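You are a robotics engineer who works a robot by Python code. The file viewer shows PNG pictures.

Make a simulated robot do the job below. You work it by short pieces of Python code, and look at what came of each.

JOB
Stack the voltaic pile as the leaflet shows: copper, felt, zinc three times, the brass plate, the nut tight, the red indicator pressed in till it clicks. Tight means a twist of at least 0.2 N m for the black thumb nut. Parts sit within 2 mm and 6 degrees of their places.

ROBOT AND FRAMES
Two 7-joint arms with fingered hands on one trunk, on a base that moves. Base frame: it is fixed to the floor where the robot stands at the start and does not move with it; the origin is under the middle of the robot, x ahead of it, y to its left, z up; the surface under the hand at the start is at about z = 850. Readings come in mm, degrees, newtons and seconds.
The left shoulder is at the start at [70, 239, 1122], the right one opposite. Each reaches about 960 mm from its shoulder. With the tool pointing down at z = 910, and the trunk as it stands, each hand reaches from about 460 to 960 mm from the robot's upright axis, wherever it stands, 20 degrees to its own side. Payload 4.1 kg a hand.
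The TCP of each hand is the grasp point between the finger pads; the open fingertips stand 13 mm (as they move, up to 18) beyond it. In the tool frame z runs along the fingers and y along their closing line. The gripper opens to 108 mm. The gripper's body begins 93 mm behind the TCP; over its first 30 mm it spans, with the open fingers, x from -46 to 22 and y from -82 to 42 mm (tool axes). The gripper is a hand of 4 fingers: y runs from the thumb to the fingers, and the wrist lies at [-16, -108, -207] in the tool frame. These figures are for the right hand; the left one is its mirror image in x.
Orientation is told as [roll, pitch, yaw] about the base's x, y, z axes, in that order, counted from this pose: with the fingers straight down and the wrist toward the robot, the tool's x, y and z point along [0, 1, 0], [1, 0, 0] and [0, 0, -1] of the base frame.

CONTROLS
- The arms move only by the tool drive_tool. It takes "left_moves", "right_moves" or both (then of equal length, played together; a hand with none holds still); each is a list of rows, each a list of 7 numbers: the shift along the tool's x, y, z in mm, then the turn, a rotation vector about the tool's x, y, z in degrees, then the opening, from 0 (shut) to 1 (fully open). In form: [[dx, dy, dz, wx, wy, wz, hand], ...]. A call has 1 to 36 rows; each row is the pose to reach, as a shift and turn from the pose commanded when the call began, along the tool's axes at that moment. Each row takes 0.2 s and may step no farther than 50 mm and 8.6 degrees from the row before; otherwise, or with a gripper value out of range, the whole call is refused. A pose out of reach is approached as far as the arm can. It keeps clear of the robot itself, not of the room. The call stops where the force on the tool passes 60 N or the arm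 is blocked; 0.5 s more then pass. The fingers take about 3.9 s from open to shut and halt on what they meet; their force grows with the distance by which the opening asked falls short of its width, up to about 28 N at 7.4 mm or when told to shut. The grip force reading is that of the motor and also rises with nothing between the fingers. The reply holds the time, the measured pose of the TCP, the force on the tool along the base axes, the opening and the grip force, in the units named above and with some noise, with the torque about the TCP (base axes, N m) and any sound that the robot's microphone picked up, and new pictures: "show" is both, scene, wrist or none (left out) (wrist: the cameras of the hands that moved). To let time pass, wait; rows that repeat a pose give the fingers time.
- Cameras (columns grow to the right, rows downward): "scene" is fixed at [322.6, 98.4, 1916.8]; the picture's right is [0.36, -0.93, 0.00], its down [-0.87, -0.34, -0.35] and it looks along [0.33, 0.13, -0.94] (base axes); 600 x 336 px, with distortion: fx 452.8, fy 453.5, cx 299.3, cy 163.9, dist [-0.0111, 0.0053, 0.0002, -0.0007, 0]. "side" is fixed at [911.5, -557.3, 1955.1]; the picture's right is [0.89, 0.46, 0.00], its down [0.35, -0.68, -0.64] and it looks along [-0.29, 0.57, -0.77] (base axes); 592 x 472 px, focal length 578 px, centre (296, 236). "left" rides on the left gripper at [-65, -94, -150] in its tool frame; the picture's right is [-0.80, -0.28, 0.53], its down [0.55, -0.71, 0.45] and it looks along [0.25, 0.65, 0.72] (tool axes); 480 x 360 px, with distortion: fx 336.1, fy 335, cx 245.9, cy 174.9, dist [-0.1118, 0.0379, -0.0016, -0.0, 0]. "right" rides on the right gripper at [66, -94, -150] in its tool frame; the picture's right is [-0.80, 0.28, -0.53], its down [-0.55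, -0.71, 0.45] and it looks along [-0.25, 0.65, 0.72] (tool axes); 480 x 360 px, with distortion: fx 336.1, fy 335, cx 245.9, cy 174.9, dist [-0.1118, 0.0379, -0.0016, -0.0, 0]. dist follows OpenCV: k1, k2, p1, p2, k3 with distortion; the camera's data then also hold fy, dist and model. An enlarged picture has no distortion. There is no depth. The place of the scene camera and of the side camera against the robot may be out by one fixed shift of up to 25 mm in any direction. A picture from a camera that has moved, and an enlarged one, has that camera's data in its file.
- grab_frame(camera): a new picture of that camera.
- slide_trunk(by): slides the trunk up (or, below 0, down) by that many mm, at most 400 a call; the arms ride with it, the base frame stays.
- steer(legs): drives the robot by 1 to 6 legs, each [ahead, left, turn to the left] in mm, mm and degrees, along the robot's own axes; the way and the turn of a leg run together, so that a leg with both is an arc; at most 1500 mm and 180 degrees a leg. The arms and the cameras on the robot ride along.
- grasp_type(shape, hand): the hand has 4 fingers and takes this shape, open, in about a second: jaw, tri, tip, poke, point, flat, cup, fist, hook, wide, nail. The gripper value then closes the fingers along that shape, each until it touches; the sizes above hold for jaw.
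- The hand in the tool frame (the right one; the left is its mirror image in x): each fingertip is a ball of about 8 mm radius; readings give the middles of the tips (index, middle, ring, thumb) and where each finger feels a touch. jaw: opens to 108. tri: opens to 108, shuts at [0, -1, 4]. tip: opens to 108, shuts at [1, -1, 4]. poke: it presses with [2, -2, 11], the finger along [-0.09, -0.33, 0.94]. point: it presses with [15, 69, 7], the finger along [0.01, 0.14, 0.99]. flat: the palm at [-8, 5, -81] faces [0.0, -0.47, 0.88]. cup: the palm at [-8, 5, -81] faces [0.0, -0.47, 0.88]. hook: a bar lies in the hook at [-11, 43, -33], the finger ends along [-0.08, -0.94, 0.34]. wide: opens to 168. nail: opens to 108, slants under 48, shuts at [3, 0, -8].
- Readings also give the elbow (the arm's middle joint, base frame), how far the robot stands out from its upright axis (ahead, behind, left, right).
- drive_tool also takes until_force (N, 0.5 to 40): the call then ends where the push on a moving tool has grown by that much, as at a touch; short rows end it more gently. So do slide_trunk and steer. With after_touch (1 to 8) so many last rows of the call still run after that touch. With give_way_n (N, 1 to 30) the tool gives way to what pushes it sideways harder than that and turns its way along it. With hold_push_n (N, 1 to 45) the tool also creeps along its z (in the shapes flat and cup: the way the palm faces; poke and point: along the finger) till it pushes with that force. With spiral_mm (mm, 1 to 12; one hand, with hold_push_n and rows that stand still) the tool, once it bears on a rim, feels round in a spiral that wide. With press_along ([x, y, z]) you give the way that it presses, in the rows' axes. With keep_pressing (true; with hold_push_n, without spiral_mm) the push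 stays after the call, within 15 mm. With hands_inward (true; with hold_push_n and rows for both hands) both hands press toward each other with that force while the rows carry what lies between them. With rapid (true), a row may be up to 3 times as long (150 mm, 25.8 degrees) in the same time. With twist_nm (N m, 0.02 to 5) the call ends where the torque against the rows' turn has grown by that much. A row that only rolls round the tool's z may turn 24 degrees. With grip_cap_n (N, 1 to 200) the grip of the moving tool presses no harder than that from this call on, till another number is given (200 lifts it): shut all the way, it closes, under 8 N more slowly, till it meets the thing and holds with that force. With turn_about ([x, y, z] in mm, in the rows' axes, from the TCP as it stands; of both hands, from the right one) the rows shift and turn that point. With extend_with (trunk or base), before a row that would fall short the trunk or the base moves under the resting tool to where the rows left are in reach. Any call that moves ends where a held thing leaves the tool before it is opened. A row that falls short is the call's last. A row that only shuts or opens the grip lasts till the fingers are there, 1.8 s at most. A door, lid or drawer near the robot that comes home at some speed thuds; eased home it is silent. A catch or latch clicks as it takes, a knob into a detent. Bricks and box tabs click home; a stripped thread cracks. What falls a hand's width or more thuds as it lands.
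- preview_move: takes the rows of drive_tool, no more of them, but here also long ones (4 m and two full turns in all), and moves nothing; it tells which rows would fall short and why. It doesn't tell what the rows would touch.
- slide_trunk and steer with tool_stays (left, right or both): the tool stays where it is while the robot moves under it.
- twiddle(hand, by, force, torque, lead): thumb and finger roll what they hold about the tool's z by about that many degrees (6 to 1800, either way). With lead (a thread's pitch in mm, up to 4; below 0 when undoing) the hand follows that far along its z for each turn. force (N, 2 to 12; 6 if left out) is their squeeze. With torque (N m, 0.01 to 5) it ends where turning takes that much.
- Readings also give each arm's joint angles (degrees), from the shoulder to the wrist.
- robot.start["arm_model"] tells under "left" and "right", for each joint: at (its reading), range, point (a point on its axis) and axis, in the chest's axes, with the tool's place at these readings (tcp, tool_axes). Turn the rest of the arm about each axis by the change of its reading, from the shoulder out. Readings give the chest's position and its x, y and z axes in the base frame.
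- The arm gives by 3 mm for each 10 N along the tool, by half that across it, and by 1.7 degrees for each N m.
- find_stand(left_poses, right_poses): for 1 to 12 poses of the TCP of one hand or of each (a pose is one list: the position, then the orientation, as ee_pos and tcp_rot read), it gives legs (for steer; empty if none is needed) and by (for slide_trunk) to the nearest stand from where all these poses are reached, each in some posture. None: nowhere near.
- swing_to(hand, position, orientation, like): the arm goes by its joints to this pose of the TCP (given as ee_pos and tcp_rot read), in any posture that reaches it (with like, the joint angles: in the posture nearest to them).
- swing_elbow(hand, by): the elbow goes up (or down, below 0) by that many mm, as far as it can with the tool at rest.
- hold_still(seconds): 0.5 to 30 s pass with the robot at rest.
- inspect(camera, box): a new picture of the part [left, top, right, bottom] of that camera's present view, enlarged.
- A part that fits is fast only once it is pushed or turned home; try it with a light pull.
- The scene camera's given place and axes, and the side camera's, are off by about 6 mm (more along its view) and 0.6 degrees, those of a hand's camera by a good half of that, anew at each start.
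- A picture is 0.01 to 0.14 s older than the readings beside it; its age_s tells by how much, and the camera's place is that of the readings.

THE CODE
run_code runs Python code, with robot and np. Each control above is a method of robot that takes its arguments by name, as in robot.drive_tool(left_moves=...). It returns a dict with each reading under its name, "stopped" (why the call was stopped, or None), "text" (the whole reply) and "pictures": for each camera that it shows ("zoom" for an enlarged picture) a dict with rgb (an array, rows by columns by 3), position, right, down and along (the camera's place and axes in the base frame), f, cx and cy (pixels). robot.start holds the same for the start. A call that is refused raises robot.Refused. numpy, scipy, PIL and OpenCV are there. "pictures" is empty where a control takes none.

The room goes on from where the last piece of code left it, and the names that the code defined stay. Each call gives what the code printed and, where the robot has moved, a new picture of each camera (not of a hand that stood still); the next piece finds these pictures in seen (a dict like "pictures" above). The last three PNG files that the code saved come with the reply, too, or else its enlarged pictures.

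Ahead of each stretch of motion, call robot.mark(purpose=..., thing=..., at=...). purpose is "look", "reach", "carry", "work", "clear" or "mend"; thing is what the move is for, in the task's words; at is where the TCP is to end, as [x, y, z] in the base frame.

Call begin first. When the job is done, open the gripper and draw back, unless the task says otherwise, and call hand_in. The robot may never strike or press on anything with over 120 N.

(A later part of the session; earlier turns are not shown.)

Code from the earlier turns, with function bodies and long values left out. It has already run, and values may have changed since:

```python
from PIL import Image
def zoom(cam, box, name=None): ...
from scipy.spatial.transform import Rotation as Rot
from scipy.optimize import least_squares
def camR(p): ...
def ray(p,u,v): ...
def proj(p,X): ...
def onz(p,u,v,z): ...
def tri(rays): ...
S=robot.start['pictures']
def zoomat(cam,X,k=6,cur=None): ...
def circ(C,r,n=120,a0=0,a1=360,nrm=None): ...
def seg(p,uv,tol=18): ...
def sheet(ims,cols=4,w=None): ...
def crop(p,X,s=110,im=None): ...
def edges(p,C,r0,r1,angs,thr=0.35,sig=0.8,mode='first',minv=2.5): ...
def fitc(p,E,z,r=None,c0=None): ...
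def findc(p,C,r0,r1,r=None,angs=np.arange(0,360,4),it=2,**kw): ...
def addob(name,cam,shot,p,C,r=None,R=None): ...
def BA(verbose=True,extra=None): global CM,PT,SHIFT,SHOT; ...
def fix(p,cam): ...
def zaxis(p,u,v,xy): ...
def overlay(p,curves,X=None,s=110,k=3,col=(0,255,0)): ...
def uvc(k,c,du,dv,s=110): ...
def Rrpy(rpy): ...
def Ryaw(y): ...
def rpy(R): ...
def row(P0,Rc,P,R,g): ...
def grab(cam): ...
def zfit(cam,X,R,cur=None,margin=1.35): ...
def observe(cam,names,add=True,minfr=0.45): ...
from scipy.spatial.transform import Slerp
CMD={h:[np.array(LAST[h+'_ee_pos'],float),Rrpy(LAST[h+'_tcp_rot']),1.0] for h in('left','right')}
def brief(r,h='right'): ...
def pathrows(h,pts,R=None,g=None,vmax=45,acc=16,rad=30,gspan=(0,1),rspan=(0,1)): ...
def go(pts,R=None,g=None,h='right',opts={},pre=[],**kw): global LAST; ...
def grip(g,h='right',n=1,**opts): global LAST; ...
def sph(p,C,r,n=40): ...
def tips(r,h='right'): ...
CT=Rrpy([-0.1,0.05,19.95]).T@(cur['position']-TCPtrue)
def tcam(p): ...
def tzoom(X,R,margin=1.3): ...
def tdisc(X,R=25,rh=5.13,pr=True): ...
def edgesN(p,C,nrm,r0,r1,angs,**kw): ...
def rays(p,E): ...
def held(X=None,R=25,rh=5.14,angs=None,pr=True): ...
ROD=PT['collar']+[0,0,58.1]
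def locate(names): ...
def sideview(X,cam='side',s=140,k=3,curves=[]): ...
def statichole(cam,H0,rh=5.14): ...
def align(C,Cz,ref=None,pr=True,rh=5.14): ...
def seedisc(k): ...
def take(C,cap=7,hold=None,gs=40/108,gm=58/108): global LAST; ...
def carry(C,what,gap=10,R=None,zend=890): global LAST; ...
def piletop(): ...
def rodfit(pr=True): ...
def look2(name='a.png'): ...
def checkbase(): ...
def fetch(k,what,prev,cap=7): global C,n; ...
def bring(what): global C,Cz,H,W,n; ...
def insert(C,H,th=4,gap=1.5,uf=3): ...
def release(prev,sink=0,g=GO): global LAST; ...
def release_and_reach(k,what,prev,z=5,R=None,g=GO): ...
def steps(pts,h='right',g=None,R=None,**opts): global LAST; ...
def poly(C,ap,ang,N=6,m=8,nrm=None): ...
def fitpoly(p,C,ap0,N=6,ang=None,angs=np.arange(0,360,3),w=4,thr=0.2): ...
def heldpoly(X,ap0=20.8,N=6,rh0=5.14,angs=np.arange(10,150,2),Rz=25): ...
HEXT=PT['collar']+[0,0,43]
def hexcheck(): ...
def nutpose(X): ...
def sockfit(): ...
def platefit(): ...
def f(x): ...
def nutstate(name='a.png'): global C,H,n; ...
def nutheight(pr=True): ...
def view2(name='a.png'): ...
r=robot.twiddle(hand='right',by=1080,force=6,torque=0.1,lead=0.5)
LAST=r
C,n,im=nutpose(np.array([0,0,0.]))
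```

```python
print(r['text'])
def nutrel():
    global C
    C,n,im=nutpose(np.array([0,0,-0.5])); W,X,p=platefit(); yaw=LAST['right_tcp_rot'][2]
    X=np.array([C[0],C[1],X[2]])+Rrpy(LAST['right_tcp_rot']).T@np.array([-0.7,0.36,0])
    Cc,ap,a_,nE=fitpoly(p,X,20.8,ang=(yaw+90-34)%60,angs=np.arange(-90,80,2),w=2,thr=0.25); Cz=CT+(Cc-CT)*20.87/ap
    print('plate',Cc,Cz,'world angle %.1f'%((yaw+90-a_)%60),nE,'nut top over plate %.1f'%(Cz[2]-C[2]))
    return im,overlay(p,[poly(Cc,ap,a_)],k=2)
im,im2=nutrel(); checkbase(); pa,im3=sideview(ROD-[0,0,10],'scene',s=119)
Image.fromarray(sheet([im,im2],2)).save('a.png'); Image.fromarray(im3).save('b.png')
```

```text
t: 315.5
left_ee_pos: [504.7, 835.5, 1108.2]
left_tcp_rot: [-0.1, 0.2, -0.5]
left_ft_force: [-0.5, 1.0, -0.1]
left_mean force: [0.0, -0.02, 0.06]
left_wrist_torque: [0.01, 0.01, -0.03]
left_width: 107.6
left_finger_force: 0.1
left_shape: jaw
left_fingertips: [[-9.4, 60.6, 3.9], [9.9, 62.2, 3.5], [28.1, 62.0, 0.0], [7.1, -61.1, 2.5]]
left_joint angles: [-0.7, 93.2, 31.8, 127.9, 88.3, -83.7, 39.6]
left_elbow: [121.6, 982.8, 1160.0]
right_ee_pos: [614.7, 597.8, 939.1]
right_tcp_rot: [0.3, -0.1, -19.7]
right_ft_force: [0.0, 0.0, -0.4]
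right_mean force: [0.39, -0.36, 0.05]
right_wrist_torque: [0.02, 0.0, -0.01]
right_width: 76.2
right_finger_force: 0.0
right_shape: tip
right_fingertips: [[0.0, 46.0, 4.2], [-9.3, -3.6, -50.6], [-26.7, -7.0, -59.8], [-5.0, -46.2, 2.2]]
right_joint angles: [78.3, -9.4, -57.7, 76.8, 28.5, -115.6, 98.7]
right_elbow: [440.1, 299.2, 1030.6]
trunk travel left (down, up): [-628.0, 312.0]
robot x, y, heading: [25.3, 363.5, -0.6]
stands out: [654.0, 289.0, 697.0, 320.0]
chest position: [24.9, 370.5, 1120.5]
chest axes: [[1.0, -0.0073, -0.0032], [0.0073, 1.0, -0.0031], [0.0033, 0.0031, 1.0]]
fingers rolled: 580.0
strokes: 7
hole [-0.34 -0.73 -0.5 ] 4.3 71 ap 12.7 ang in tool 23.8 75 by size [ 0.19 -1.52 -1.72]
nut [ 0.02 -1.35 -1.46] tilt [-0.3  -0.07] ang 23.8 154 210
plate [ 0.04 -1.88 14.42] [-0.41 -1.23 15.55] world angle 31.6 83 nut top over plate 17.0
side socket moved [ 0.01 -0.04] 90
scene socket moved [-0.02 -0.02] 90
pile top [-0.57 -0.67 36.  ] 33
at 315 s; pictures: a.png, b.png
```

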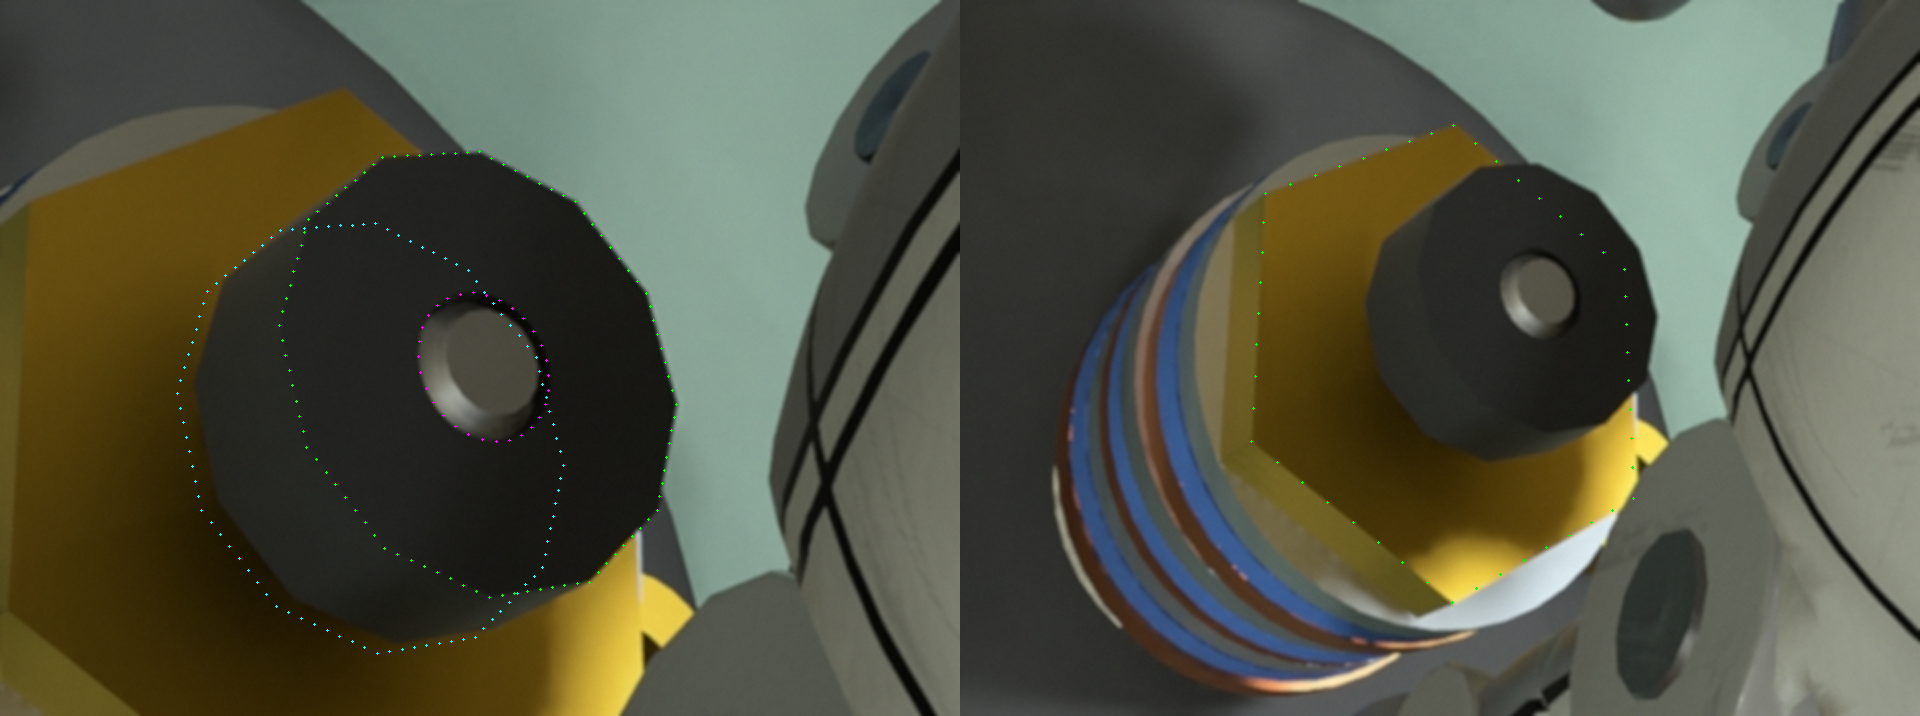

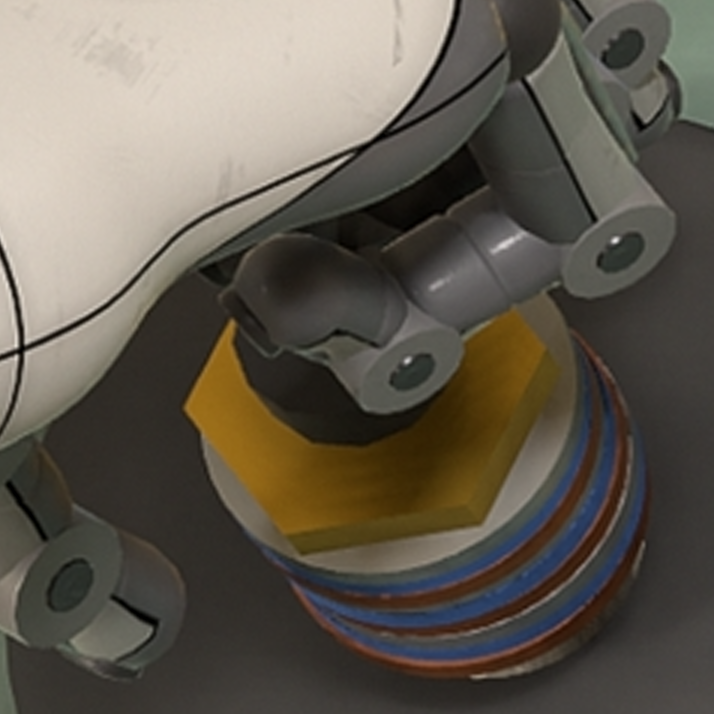

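```python
hexcheck()
for a in (-110,-120,-130):
    print(a,robot.preview_move(right_moves=[[0,0,0,0,0,a,0.4]])['text'][:120])
```

```text
scene plate [-0.72  0.27  0.  ] 20.81 angle 31.5 55
side plate [-0.68  0.27  0.  ] 20.79 angle 31.4 75
-110 every row is in reach
right fingertips at the last pose, as now bent (base frame): [[615.0, 644.0, 935.0], [624.0, 594.0
-120 every row is in reach
right fingertips at the last pose, as now bent (base frame): [[607.0, 643.0, 935.0], [624.0, 595.0
-130 every row is in reach
right fingertips at the last pose, as now bent (base frame): [[599.0, 641.0, 935.0], [624.0, 597.0
at 315 s; pictures: scene, side, 469_zoom.png, 470_zoom.png
```

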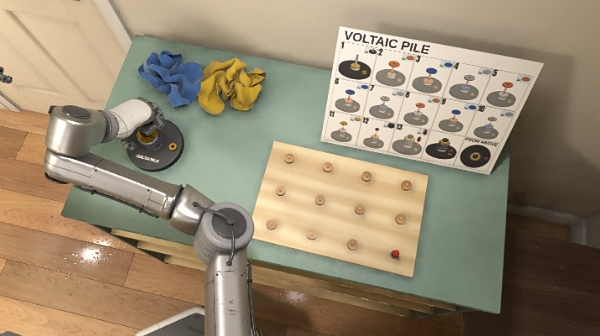

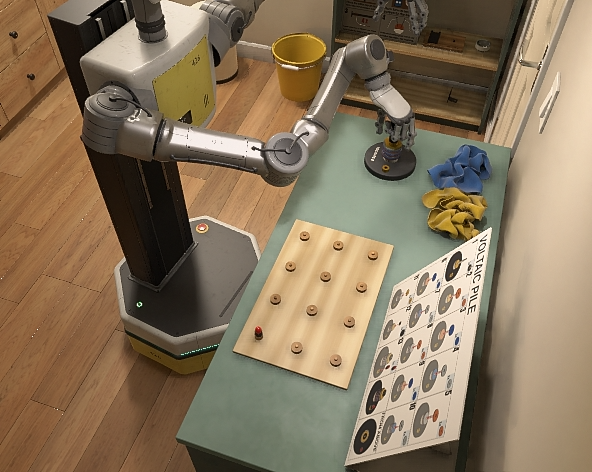

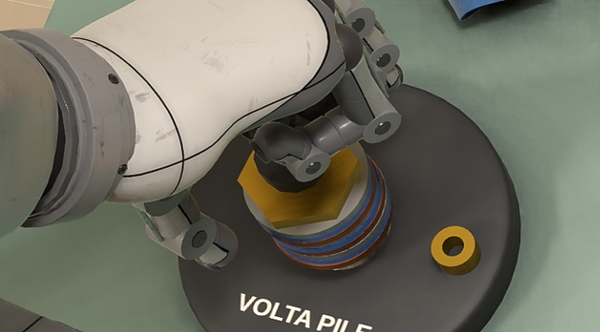

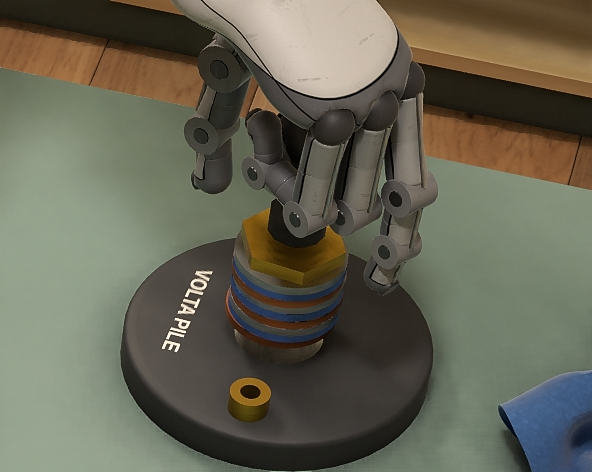

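```python
CMD['right']=[np.array(LAST['right_ee_pos'],float),Rrpy(LAST['right_tcp_rot']),76/108]
AX=CMD['right'][0]+CMD['right'][1]@C; ZPL=CMD['right'][0][2]-14.3; print(AX,ZPL)
robot.mark(purpose='mend',thing='brass plate',at=[613,598,928])
T=np.array([AX[0]-0.7,AX[1]+0.3,ZPL+2.6]); R1=Ryaw(29); T[:2]-=(R1@np.array([-1.0,0.6,0]))[:2]
P0,Rc,g0=CMD['right']; sl=Slerp([0,1],Rot.from_matrix([Rc,R1])); rows=[]
for f_ in (0.08,0.22,0.38,0.54,0.7,0.84,0.95,1):
    P=P0+(T-P0)*[f_,f_,f_**2]; rows.append(row(P0,Rc,P,sl(f_).as_matrix(),g0+(54/108-g0)*f_))
r=robot.drive_tool(right_moves=rows); LAST=r; brief(r); CMD['right']=[T,R1,54/108]
C,n,im=nutpose(np.array([-1,1,-12.5])); view2()
```

```text
[613.43 598.27 940.55] 924.8000000000001
t 317.5 stopped: None | ee_pos=[611.2, 599.0, 928.2] tcp_rot=[0.0, 0.3, 28.7] ft_force=[-0.5, 0.1, 0.2] wrist_torque=[-0.02, 0.0, -0.04] width=53.6 finger_force=0.0 fingertips=[[0.7, 34.9, 4.6], [-9.8, -4.0, -50.4], [-26.7, -7.0, -59.8], [-3.0, -34.0, 2.8]]
   extra {"right joints allow a turn about the tool's z of": [70.0, -110.0]}
hole [ -0.63   2.45 -12.5 ] 4.04 73 ap 12.9 ang in tool 12.4 47 by size [  0.87   0.17 -15.67]
nut [-1.8   4.62 -9.84] tilt [1.02 1.02] ang 12.2 126 210
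at 317 s; pictures: scene, right, side, a.png
```

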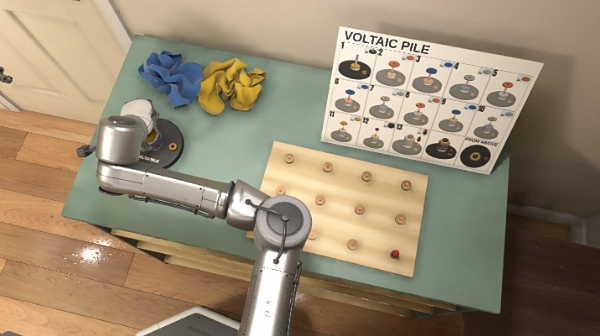

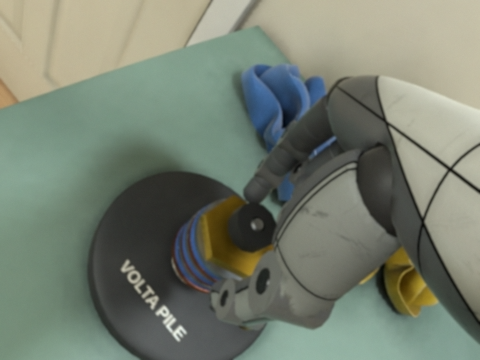

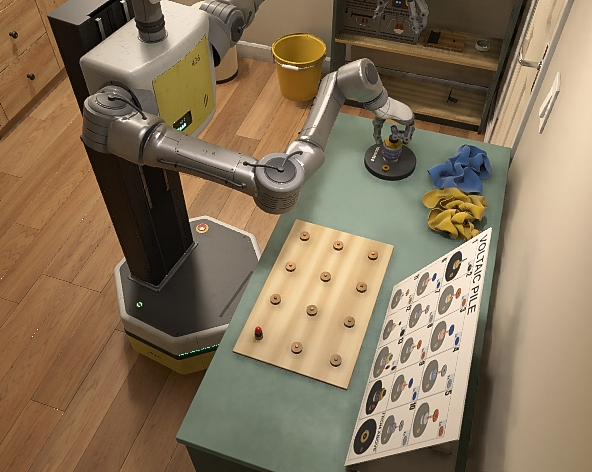

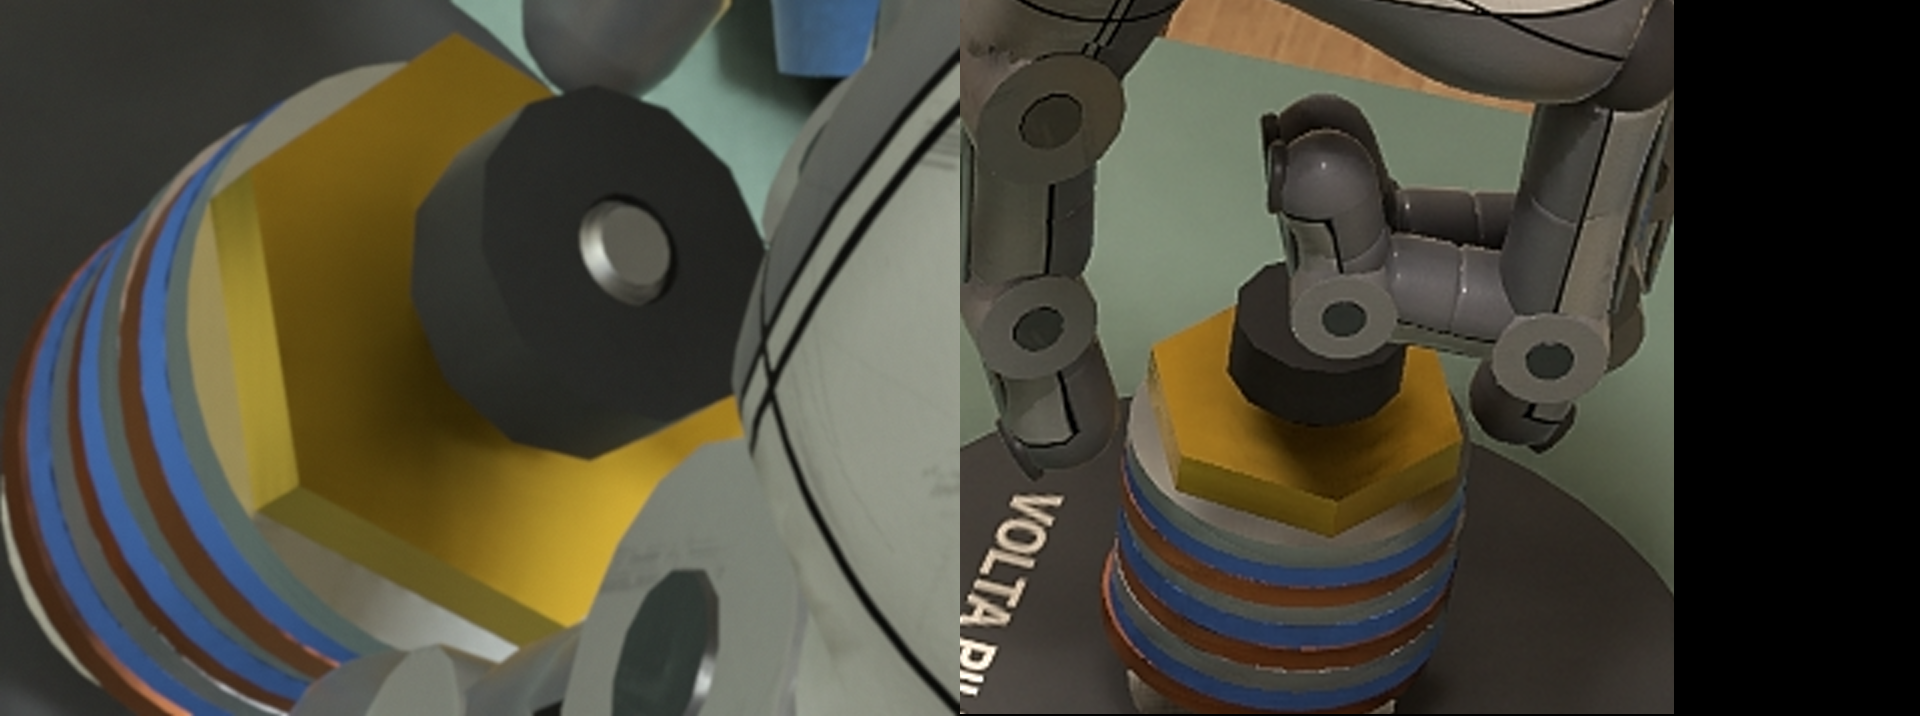

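```python
p,raw=tzoom(np.array([0,0,6.]),22); cor=np.array([[455,33],[247,175],[298,485]])/2
s=least_squares(lambda x:(proj(p,circ(x[:3],24.02,3,x[3],x[3]-180))-cor).ravel(),[0,0,3,57]); print(s.x,s.fun)
P0,Rc,g0=CMD['right']; T=P0+Rc@((s.x[:3]-[-1,0.6,2.3])*0.8)
R2=Ryaw(35.5)
rows=[row(P0,Rc,T,Rc,48/108),row(P0,Rc,T,Rc,30/108),row(P0,Rc,T,Rc,30/108)]
r=robot.drive_tool(right_moves=rows,grip_cap_n=4); LAST=r; brief(r); CMD['right']=[T,Rc,30/108]; hexcheck()
view2()
```

```text
[-0.35  2.5   3.55 56.88] [-1.3   1.18  0.88 -2.26  0.29  1.11]
t 318.9 stopped: None | ee_pos=[612.7, 599.2, 926.7] tcp_rot=[0.1, 0.4, 28.7] ft_force=[0.0, -1.1, 0.4] wrist_torque=[0.02, 0.0, -0.03] width=43.5 finger_force=4.4 fingertips=[[-0.6, 28.8, 3.1], [-8.9, -4.0, -58.0], [-27.2, -6.5, -65.7], [-3.0, -30.7, 3.1]]
   extra {'left_mean force': [-0.23, 0.0, -0.01], 'right_mean force': [0.03, -0.05, 0.5], 'right_touch': [[1.7, 25.1, 3.6], None, None, [-2.7, -24.0, 2.7]], "right joints allow a turn about the tool's z of": [70.0, -110.0]}
scene plate [-0.7 -0.2  0. ] 20.6 angle 31.0 36
side plate [-0.59  0.05  0.  ] 20.81 angle 32.2 75
at 319 s; pictures: scene, right, side, a.png
```

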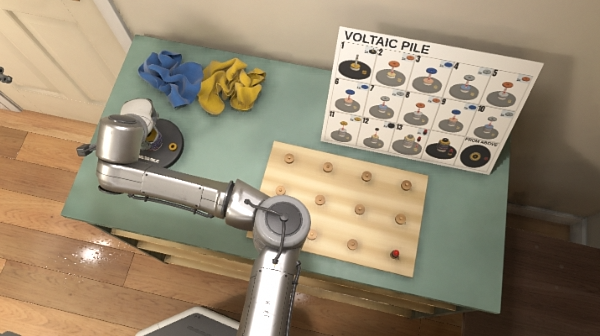

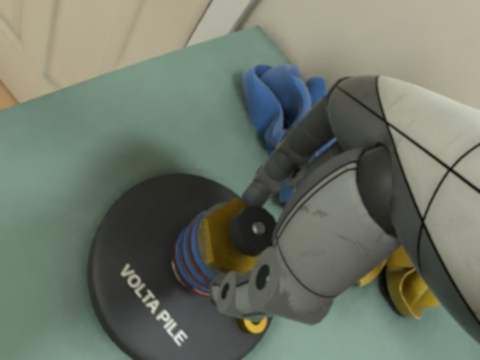

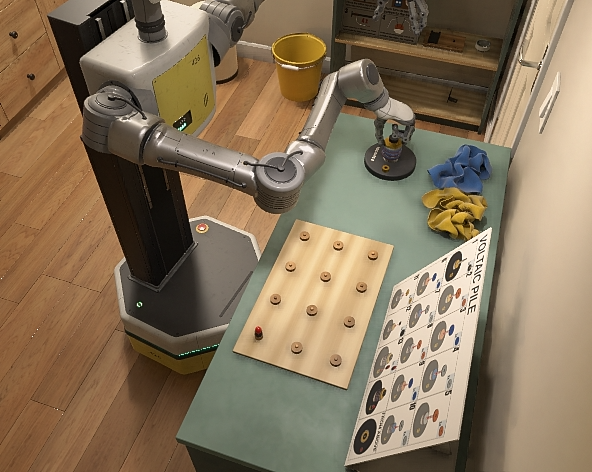

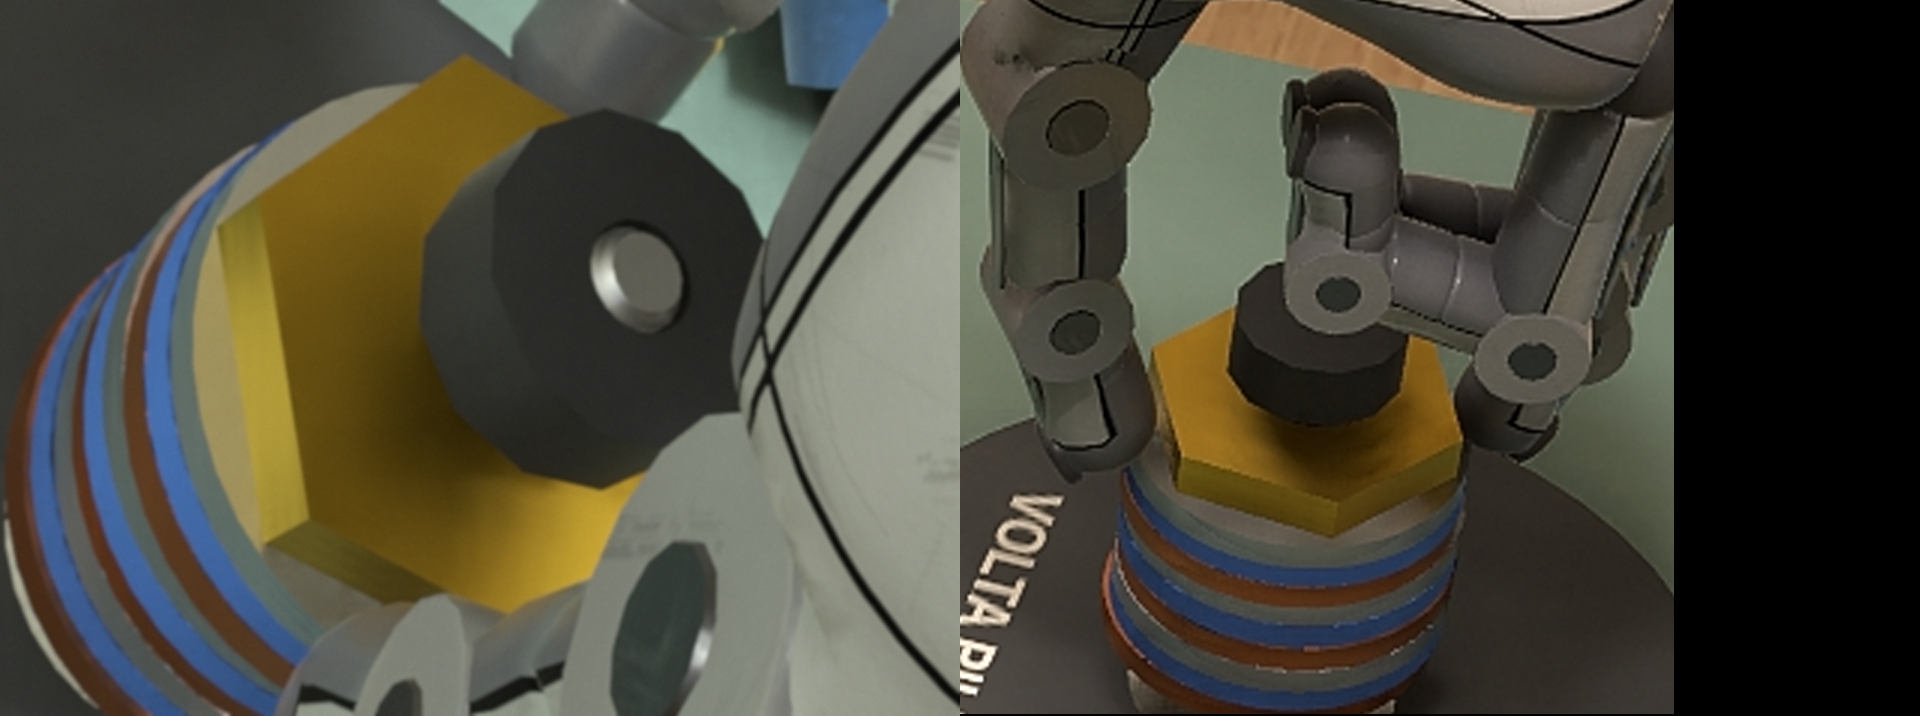

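```python
P0,Rc,g0=CMD['right']
r=robot.drive_tool(right_moves=[[0,0,0,0,0,a,g0] for a in (-2,-4.5,-6.5)]); LAST=r; brief(r); CMD['right'][1]=Ryaw(35.5); hexcheck(); view2()
```

```text
t 319.7 stopped: None | ee_pos=[612.6, 599.6, 926.6] tcp_rot=[-0.1, 0.4, 35.3] ft_force=[-0.8, -0.4, 0.2] wrist_torque=[0.05, -0.02, -0.02] width=43.5 finger_force=3.7 fingertips=[[-0.6, 28.8, 3.1], [-9.8, -2.2, -58.8], [-27.3, -5.9, -68.0], [-3.0, -30.7, 3.1]]
   extra {'right_touch': [[-0.5, 23.9, 5.0], None, None, [-2.5, -24.0, 3.0]], "right joints allow a turn about the tool's z of": [80.0, -100.0]}
scene plate [ 0.58 -1.46  0.  ] 19.94 angle 31.7 31
side plate [-0.19  0.14  0.  ] 20.79 angle 37.3 83
at 320 s; pictures: scene, right, side, a.png
```

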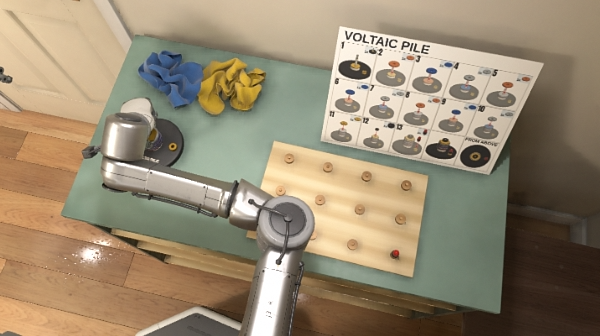

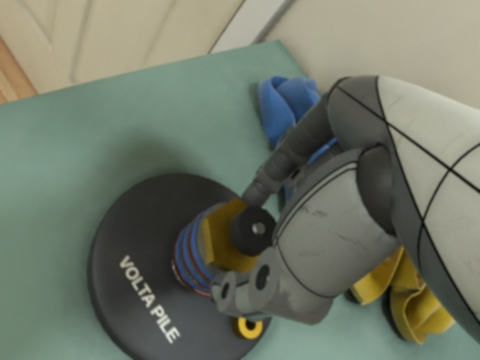

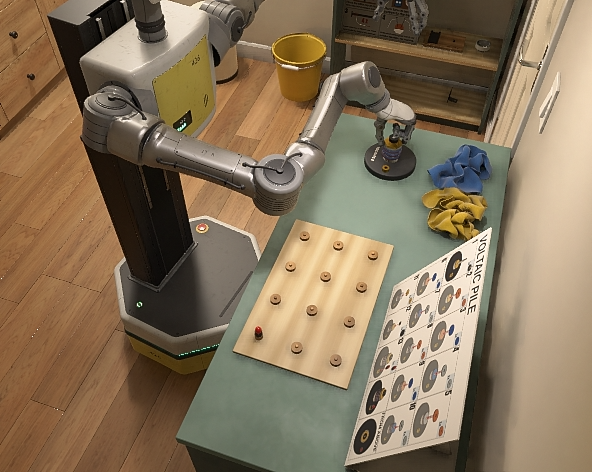

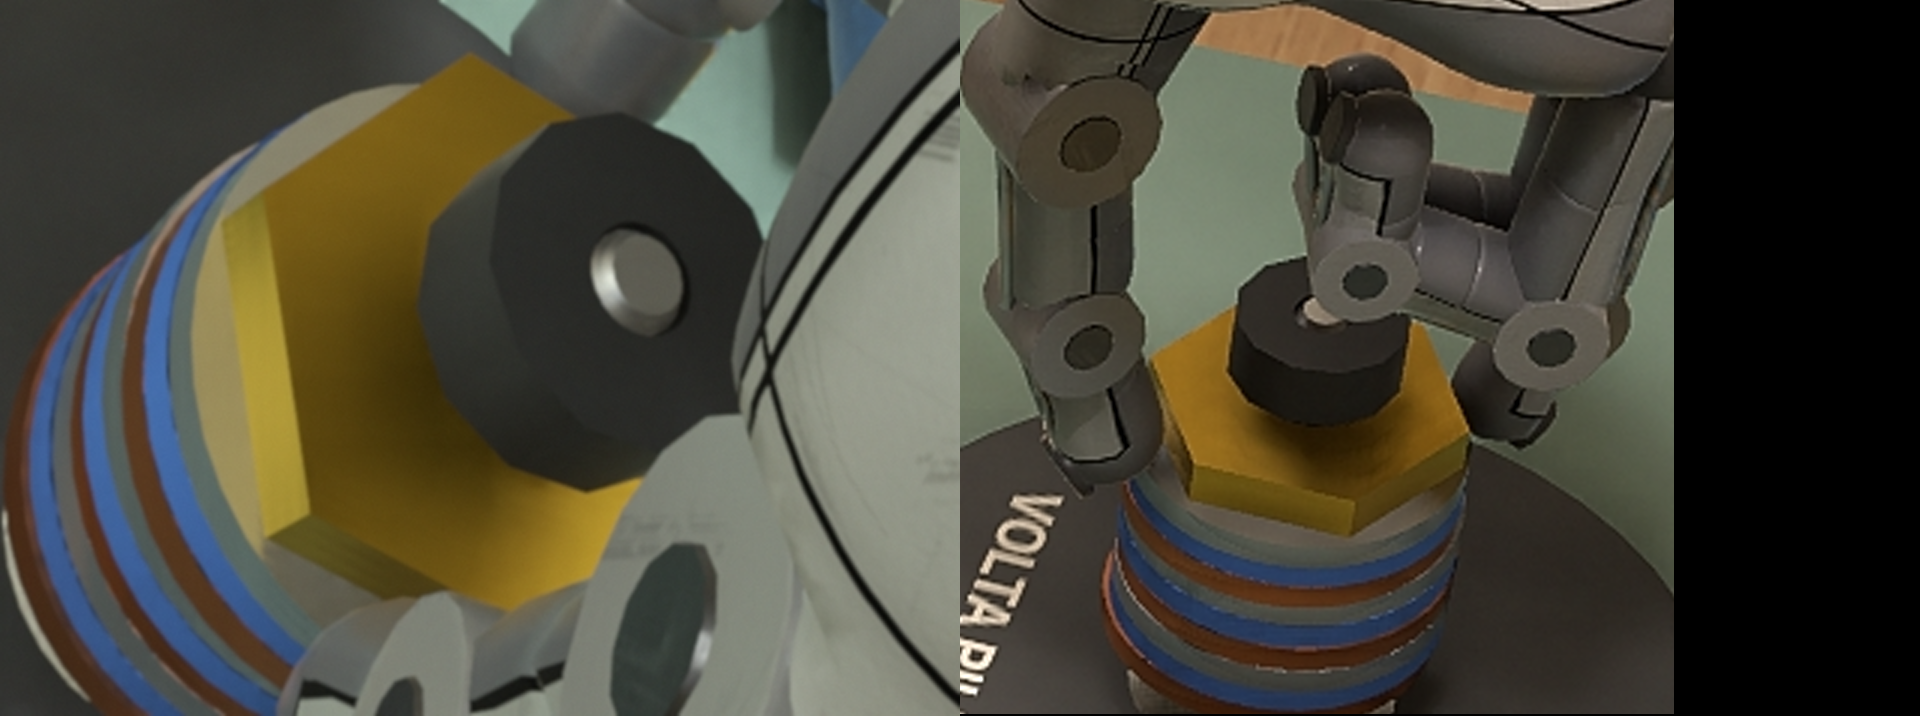

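```python
robot.mark(purpose='work',thing='black thumb nut',at=[613,598,940])
P0,Rc,g0=CMD['right']; T=np.array([613.6,599.2,940.6]); GN=36/108
rows=[[0,0,0,0,0,0,50/108],row(P0,Rc,P0+(T-P0)*0.5,Ryaw(39),50/108),row(P0,Rc,T,Ryaw(47),48/108)]
rows+=[row(P0,Rc,T,Ryaw(y),g/108) for y,g in((61,44),(76,40),(88,37),(95,36))]
r=robot.drive_tool(right_moves=rows); LAST=r; brief(r); CMD['right']=[T,Ryaw(95),GN]
NUTZ=[941.55]
def nutaxis():
    z=LAST['right_ee_pos'][2]+1.0-NUTZ[0]; p,raw=tzoom(np.array([0,0,z]),17)
    Cn,ap,a,nE=fitpoly(p,findc(p,np.array([0,0,z]),8,2.5,thr=0.25,it=3,minv=1.2)[0],12.6,12,w=1.8,thr=0.1,angs=np.arange(-60,200,2))
    wa=(LAST['right_tcp_rot'][2]+90-a)%30
    print('nut axis',Cn,'ap %.2f'%ap,'world angle %.1f'%wa,nE); return Cn,wa,overlay(p,[poly(Cn,ap,a,12)],k=2)
C,wa,im=nutaxis(); Image.fromarray(im).save('a.png')
```

```text
t 322.0 stopped: None | ee_pos=[612.4, 600.1, 939.4] tcp_rot=[0.4, 0.0, 94.9] ft_force=[1.1, -0.8, -0.3] wrist_torque=[0.04, 0.02, 0.0] width=37.5 finger_force=0.1 fingertips=[[0.9, 25.8, 4.0], [-9.0, -3.8, -52.2], [-27.6, -6.7, -59.5], [-2.0, -25.9, 3.4]]
   extra {"right joints allow a turn about the tool's z of": [140.0, -40.0]}
nut axis [-1.49 -1.03 -1.15] ap 12.61 world angle 16.5 116
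at 322 s; pictures: scene, right, side, a.png
```

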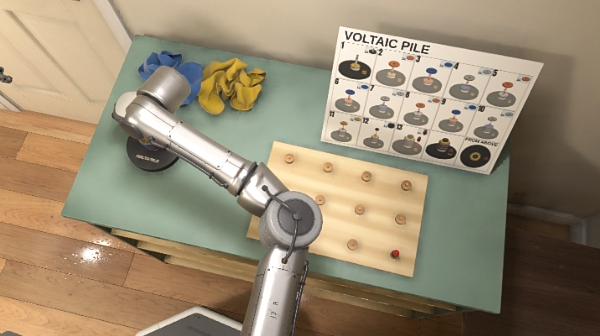

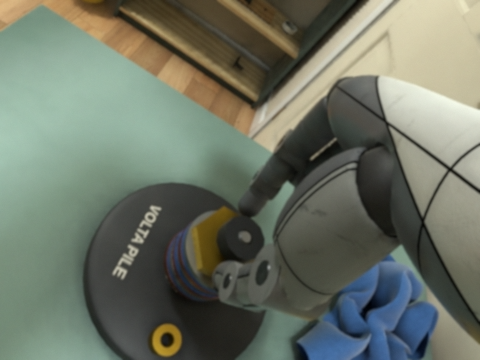

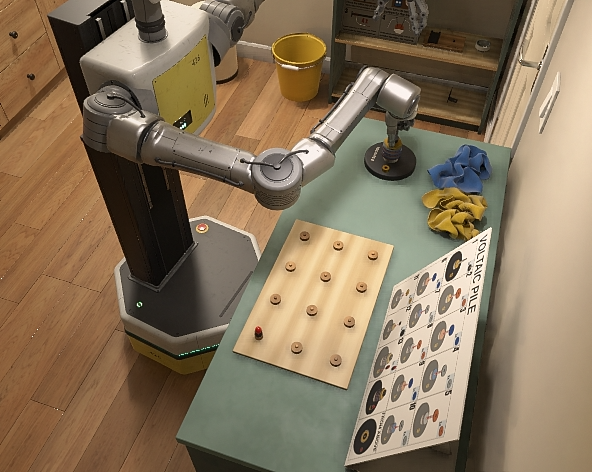

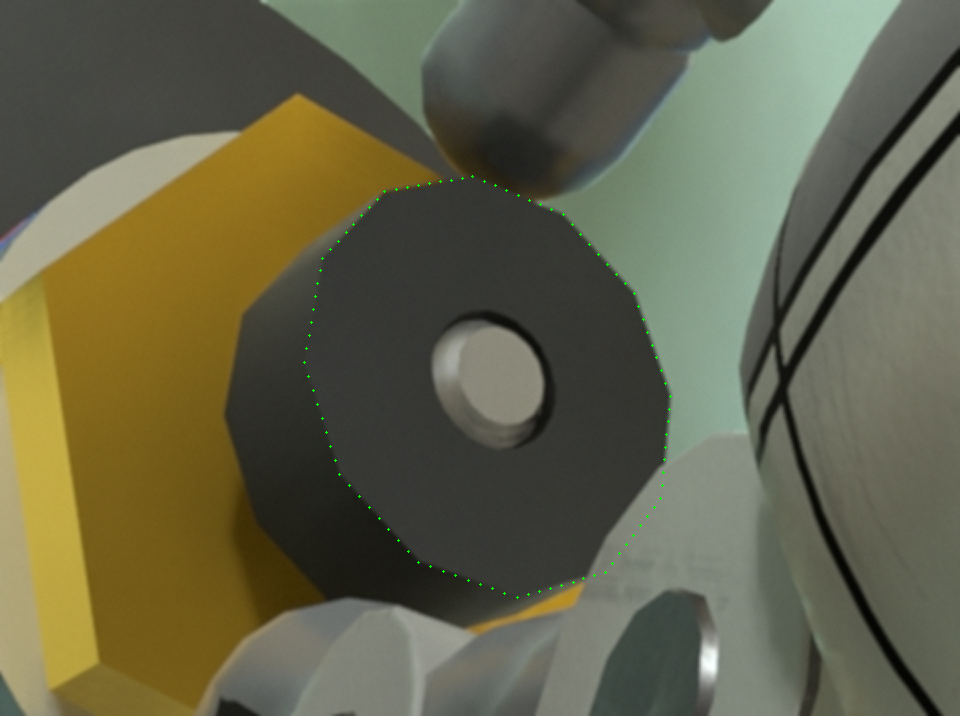

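```python
TURN=[0.]
def stroke(C,cap=8,ang=110,tw=0.12,step=16,zt=0.0,**o):
    global LAST
    P0,Rc,g0=CMD['right']; d=(C-np.array([-0.3,0.4,zt]))*0.8; T=P0+Rc@d
    rows=[row(P0,Rc,T,Rc,30/108),row(P0,Rc,T,Rc,10/108)]
    r=robot.drive_tool(right_moves=rows,grip_cap_n=cap); y0=r['right_tcp_rot'][2]
    print('closed',r['right_width'],r['right_finger_force'],r['right_ft_force'],r['right_wrist_torque'])
    k=int(np.ceil(ang/step))+1; st=np.ones(k); st[0]=st[-1]=0.5; A=np.cumsum(st)/st.sum()*ang
    r=robot.drive_tool(right_moves=[[0,0,0,0,0,float(a),10/108] for a in A],twist_nm=tw,**o); LAST=r; brief(r)
    y1=r['right_tcp_rot'][2]; TURN[0]+=y0-y1; NUTZ[0]-=(y0-y1)/360*1.25
    CMD['right']=[T,Rc@Rot.from_euler('z',(y0-y1) if r['stopped'] else ang,degrees=True).as_matrix(),10/108]
    return r
def back(yaw=95):
    global LAST
    P0,Rc,g0=CMD['right']; ang=yaw-rpy(Rc)[2]
    k=int(np.ceil(abs(ang)/22))+1; st=np.ones(k); st[0]=st[-1]=0.5; A=np.cumsum(st)/st.sum()*ang
    r=robot.drive_tool(right_moves=[[0,0,0,0,0,0,GN]]+[[0,0,0,0,0,-float(a),GN] for a in A]); LAST=r; print('back',r['t'],r['stopped'],r['right_ee_pos'],r['right_tcp_rot'])
    CMD['right']=[P0,Rc@Rot.from_euler('z',-ang,degrees=True).as_matrix(),GN]
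r=stroke(C); C,wa,im=nutaxis(); view2(); checkbase(); hexcheck()
```

```text
closed 23.8 7.9 [0.3, 0.8, -0.5] [0.0, -0.01, 0.0]
t 325.6 stopped: None | ee_pos=[614.4, 596.9, 940.4] tcp_rot=[0.0, 0.2, -15.5] ft_force=[-3.9, 1.2, -0.2] wrist_torque=[0.01, 0.02, -0.01] width=21.6 finger_force=7.9 fingertips=[[0.2, 16.8, 3.7], [-9.3, -2.5, -62.8], [-27.3, -4.1, -71.0], [-1.1, -19.7, 2.5]]
   extra {'right_touch': [[-0.1, 10.9, 4.2], None, None, [0.2, -13.3, 3.1]], "right joints allow a turn about the tool's z of": [30.0, -150.0]}
nut axis [ 0.43 -0.91  0.23] ap 12.58 world angle 29.2 103
side socket moved [ 0.02 -0.04] 90
scene socket moved [-0.02 -0.01] 90
pile top [-0.54 -0.58 36.  ] 39
scene plate [-2.6  -0.89  0.  ] 20.6 angle 53.9 25
side plate [-0.5   0.49  0.  ] 20.76 angle 38.2 48
at 326 s; pictures: scene, right, side, a.png
```

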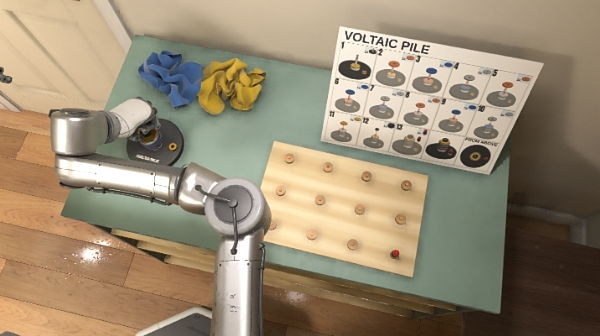

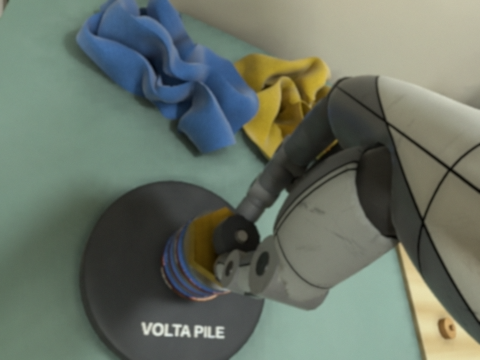

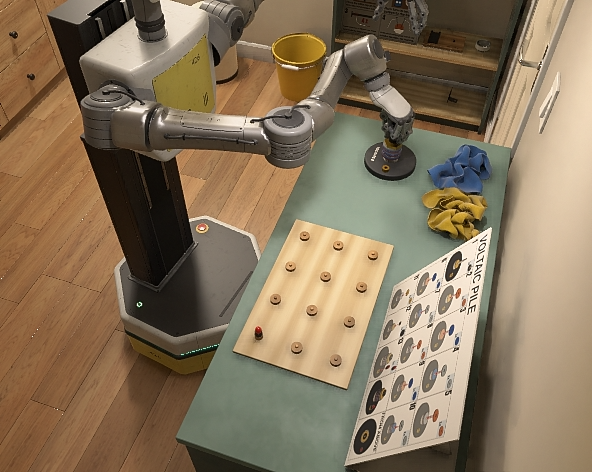

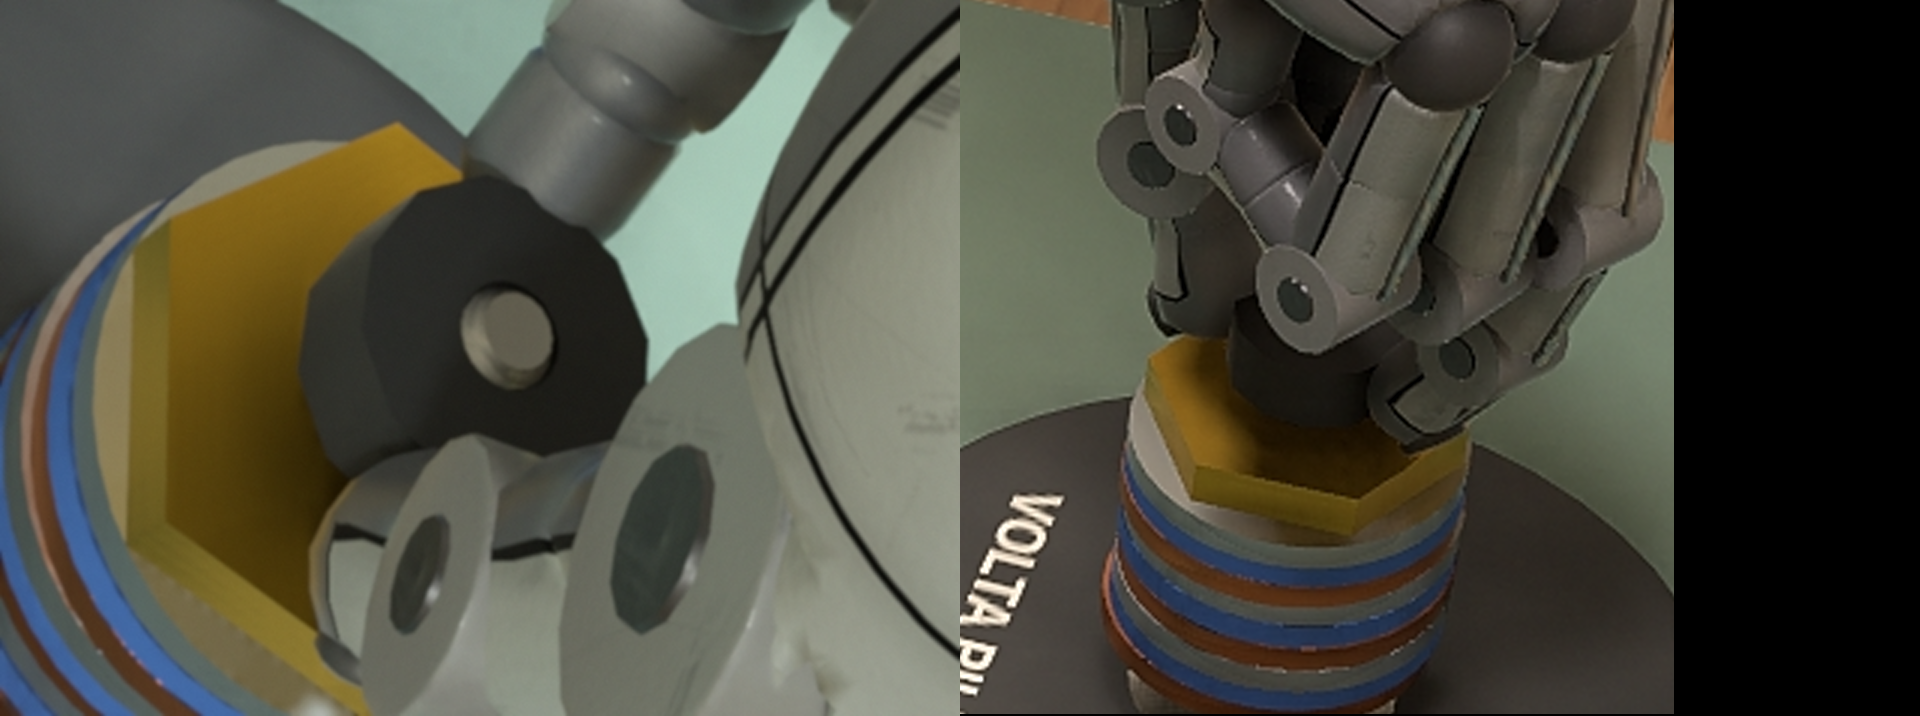

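```python
def sockmove():
    cam='side'; p=fix(zoomat(cam,PT['sock'],cur=fix(S[cam],cam)),cam); Cs,r_,E,fr=findc(p,PT['sock'],6.5,12,thr=0.2,it=3); return (Cs-PT['sock'])[:2]
def platecheck():
    p=fix(zoomat('side',HEXT,cur=fix(S['side'],'side')),'side'); c,ap,a,nE=fitpoly(p,HEXT,20.8,w=2.0,thr=0.3,ang=37); print('plate',(c-HEXT)[:2],round(a,1),nE); return a
def run(nmax,zt=0.2):
    global C
    for i in range(nmax):
        back(); C,wa,im=nutaxis()
        if np.linalg.norm(C[:2])>4: print('axis off'); break
        r=stroke(C+[0.6,0,0],zt=zt); a=platecheck(); m=sockmove(); print('turned',round(TURN[0]),'socket',m)
        if r['stopped'] or abs(a-37)>3 or np.linalg.norm(m)>1: break
    view2()
run(6)
```

```text
back 328.3 None [614.9, 598.1, 941.0] [0.2, -0.2, 95.0]
nut axis [1.18 0.08 0.83] ap 12.62 world angle 29.4 125
closed 20.8 8.2 [0.1, 0.4, 0.0] [0.04, 0.02, 0.0]
t 332.1 stopped: None | ee_pos=[613.9, 599.3, 939.6] tcp_rot=[0.1, 0.4, -15.0] ft_force=[1.1, 1.1, -0.3] wrist_torque=[-0.02, -0.02, 0.05] width=21.0 finger_force=7.8 fingertips=[[1.0, 18.9, 4.1], [-8.7, -3.0, -63.4], [-27.1, -5.3, -71.1], [-1.4, -17.8, 3.3]]
   extra {'right_touch': [[-0.1, 12.7, 3.8], None, None, [-0.5, -12.0, 3.2]], "right joints allow a turn about the tool's z of": [30.0, -150.0]}
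plate [-0.49  0.42] 38.3 47
turned 220 socket [ 0.01 -0.07]
back 335.0 None [612.4, 598.0, 941.2] [0.0, 0.0, 94.8]
nut axis [-0.54  0.98  1.41] ap 12.59 world angle 11.6 124
closed 24.2 8.0 [0.4, 1.8, -0.2] [-0.03, -0.01, 0.03]
t 338.6 stopped: None | ee_pos=[613.0, 598.6, 938.9] tcp_rot=[0.1, 0.2, -15.4] ft_force=[2.1, 1.8, 1.3] wrist_torque=[0.01, -0.03, 0.04] width=24.4 finger_force=7.9 fingertips=[[0.8, 17.6, 3.9], [-9.4, -3.1, -62.8], [-26.9, -3.6, -70.7], [-0.7, -17.8, 3.1]]
   extra {'right_touch': [[0.6, 12.7, 4.0], None, None, [0.1, -11.6, 4.5]], "right joints allow a turn about the tool's z of": [30.0, -150.0]}
plate [-0.56  0.42] 38.6 50
turned 330 socket [ 0.01 -0.08]
back 341.3 None [612.8, 596.9, 938.3] [0.0, 0.3, 94.9]
nut axis [-0.43  1.16 -1.1 ] ap 12.56 world angle 22.6 127
closed 24.6 7.6 [0.6, 1.4, -0.6] [0.0, 0.03, -0.02]
t 344.6 stopped: None | ee_pos=[612.8, 598.7, 939.4] tcp_rot=[0.4, 0.2, -15.3] ft_force=[2.2, 2.7, -2.9] wrist_torque=[0.02, 0.02, 0.02] width=21.6 finger_force=8.3 fingertips=[[0.7, 17.9, 3.8], [-9.9, -2.5, -63.2], [-26.6, -5.3, -70.8], [0.0, -18.4, 2.9]]
   extra {'right_touch': [[0.2, 13.3, 3.7], None, None, [0.0, -11.0, 2.6]], "right joints allow a turn about the tool's z of": [20.0, -150.0]}
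plate [-0.56  0.33] 38.2 51
turned 440 socket [ 0.01 -0.09]
back 348.1 None [612.4, 598.7, 939.6] [0.4, -0.3, 94.9]
nut axis [-0.85 -0.14  0.58] ap 12.52 world angle 4.5 124
closed 19.7 8.0 [0.4, 1.2, 0.5] [0.04, -0.02, -0.01]
t 352.1 stopped: None | ee_pos=[614.2, 599.8, 940.2] tcp_rot=[-0.2, 0.2, -15.3] ft_force=[1.6, 3.2, 0.0] wrist_torque=[0.02, 0.01, 0.1] width=21.1 finger_force=7.9 fingertips=[[0.2, 17.2, 3.8], [-8.6, -1.4, -63.8], [-26.7, -5.0, -71.1], [-0.5, -18.7, 2.9]]
   extra {'right_touch': [[0.4, 12.7, 4.4], None, None, [0.0, -12.4, 3.1]], "right joints allow a turn about the tool's z of": [20.0, -150.0]}
plate [-0.46 -0.08] 37.5 52
turned 550 socket [-0.  -0.1]
back 355.4 None [612.6, 597.6, 942.0] [0.3, -0.3, 95.1]
nut axis [-1.22  0.85  3.36] ap 12.70 world angle 20.5 124
closed 23.5 7.8 [0.7, 0.1, 0.0] [0.03, -0.02, -0.04]
t 358.8 stopped: stopped in row 8 (right hand): the torque grew by the amount asked; the commanded pose is now the measured one | ee_pos=[612.9, 598.9, 937.3] tcp_rot=[0.4, 0.3, -7.7] ft_force=[1.3, 3.5, -0.4] wrist_torque=[0.03, 0.0, 0.08] width=21.1 finger_force=7.3 fingertips=[[0.6, 17.7, 4.6], [-9.4, -2.3, -64.5], [-27.4, -5.1, -70.7], [-1.5, -19.3, 2.9]]
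   extra {'right_touch': [[-0.4, 12.9, 4.1], None, None, [-0.1, -12.5, 2.8]], "right joints allow a turn about the tool's z of": [30.0, -150.0], 'stopped in row 8 (right hand)': 'the torque grew by the amount asked; the commanded pose is now the measured one'}
plate [-0.36 -0.25] 32.2 61
turned 653 socket [-0.   -0.13]
at 359 s; pictures: scene, right, side, a.png
```

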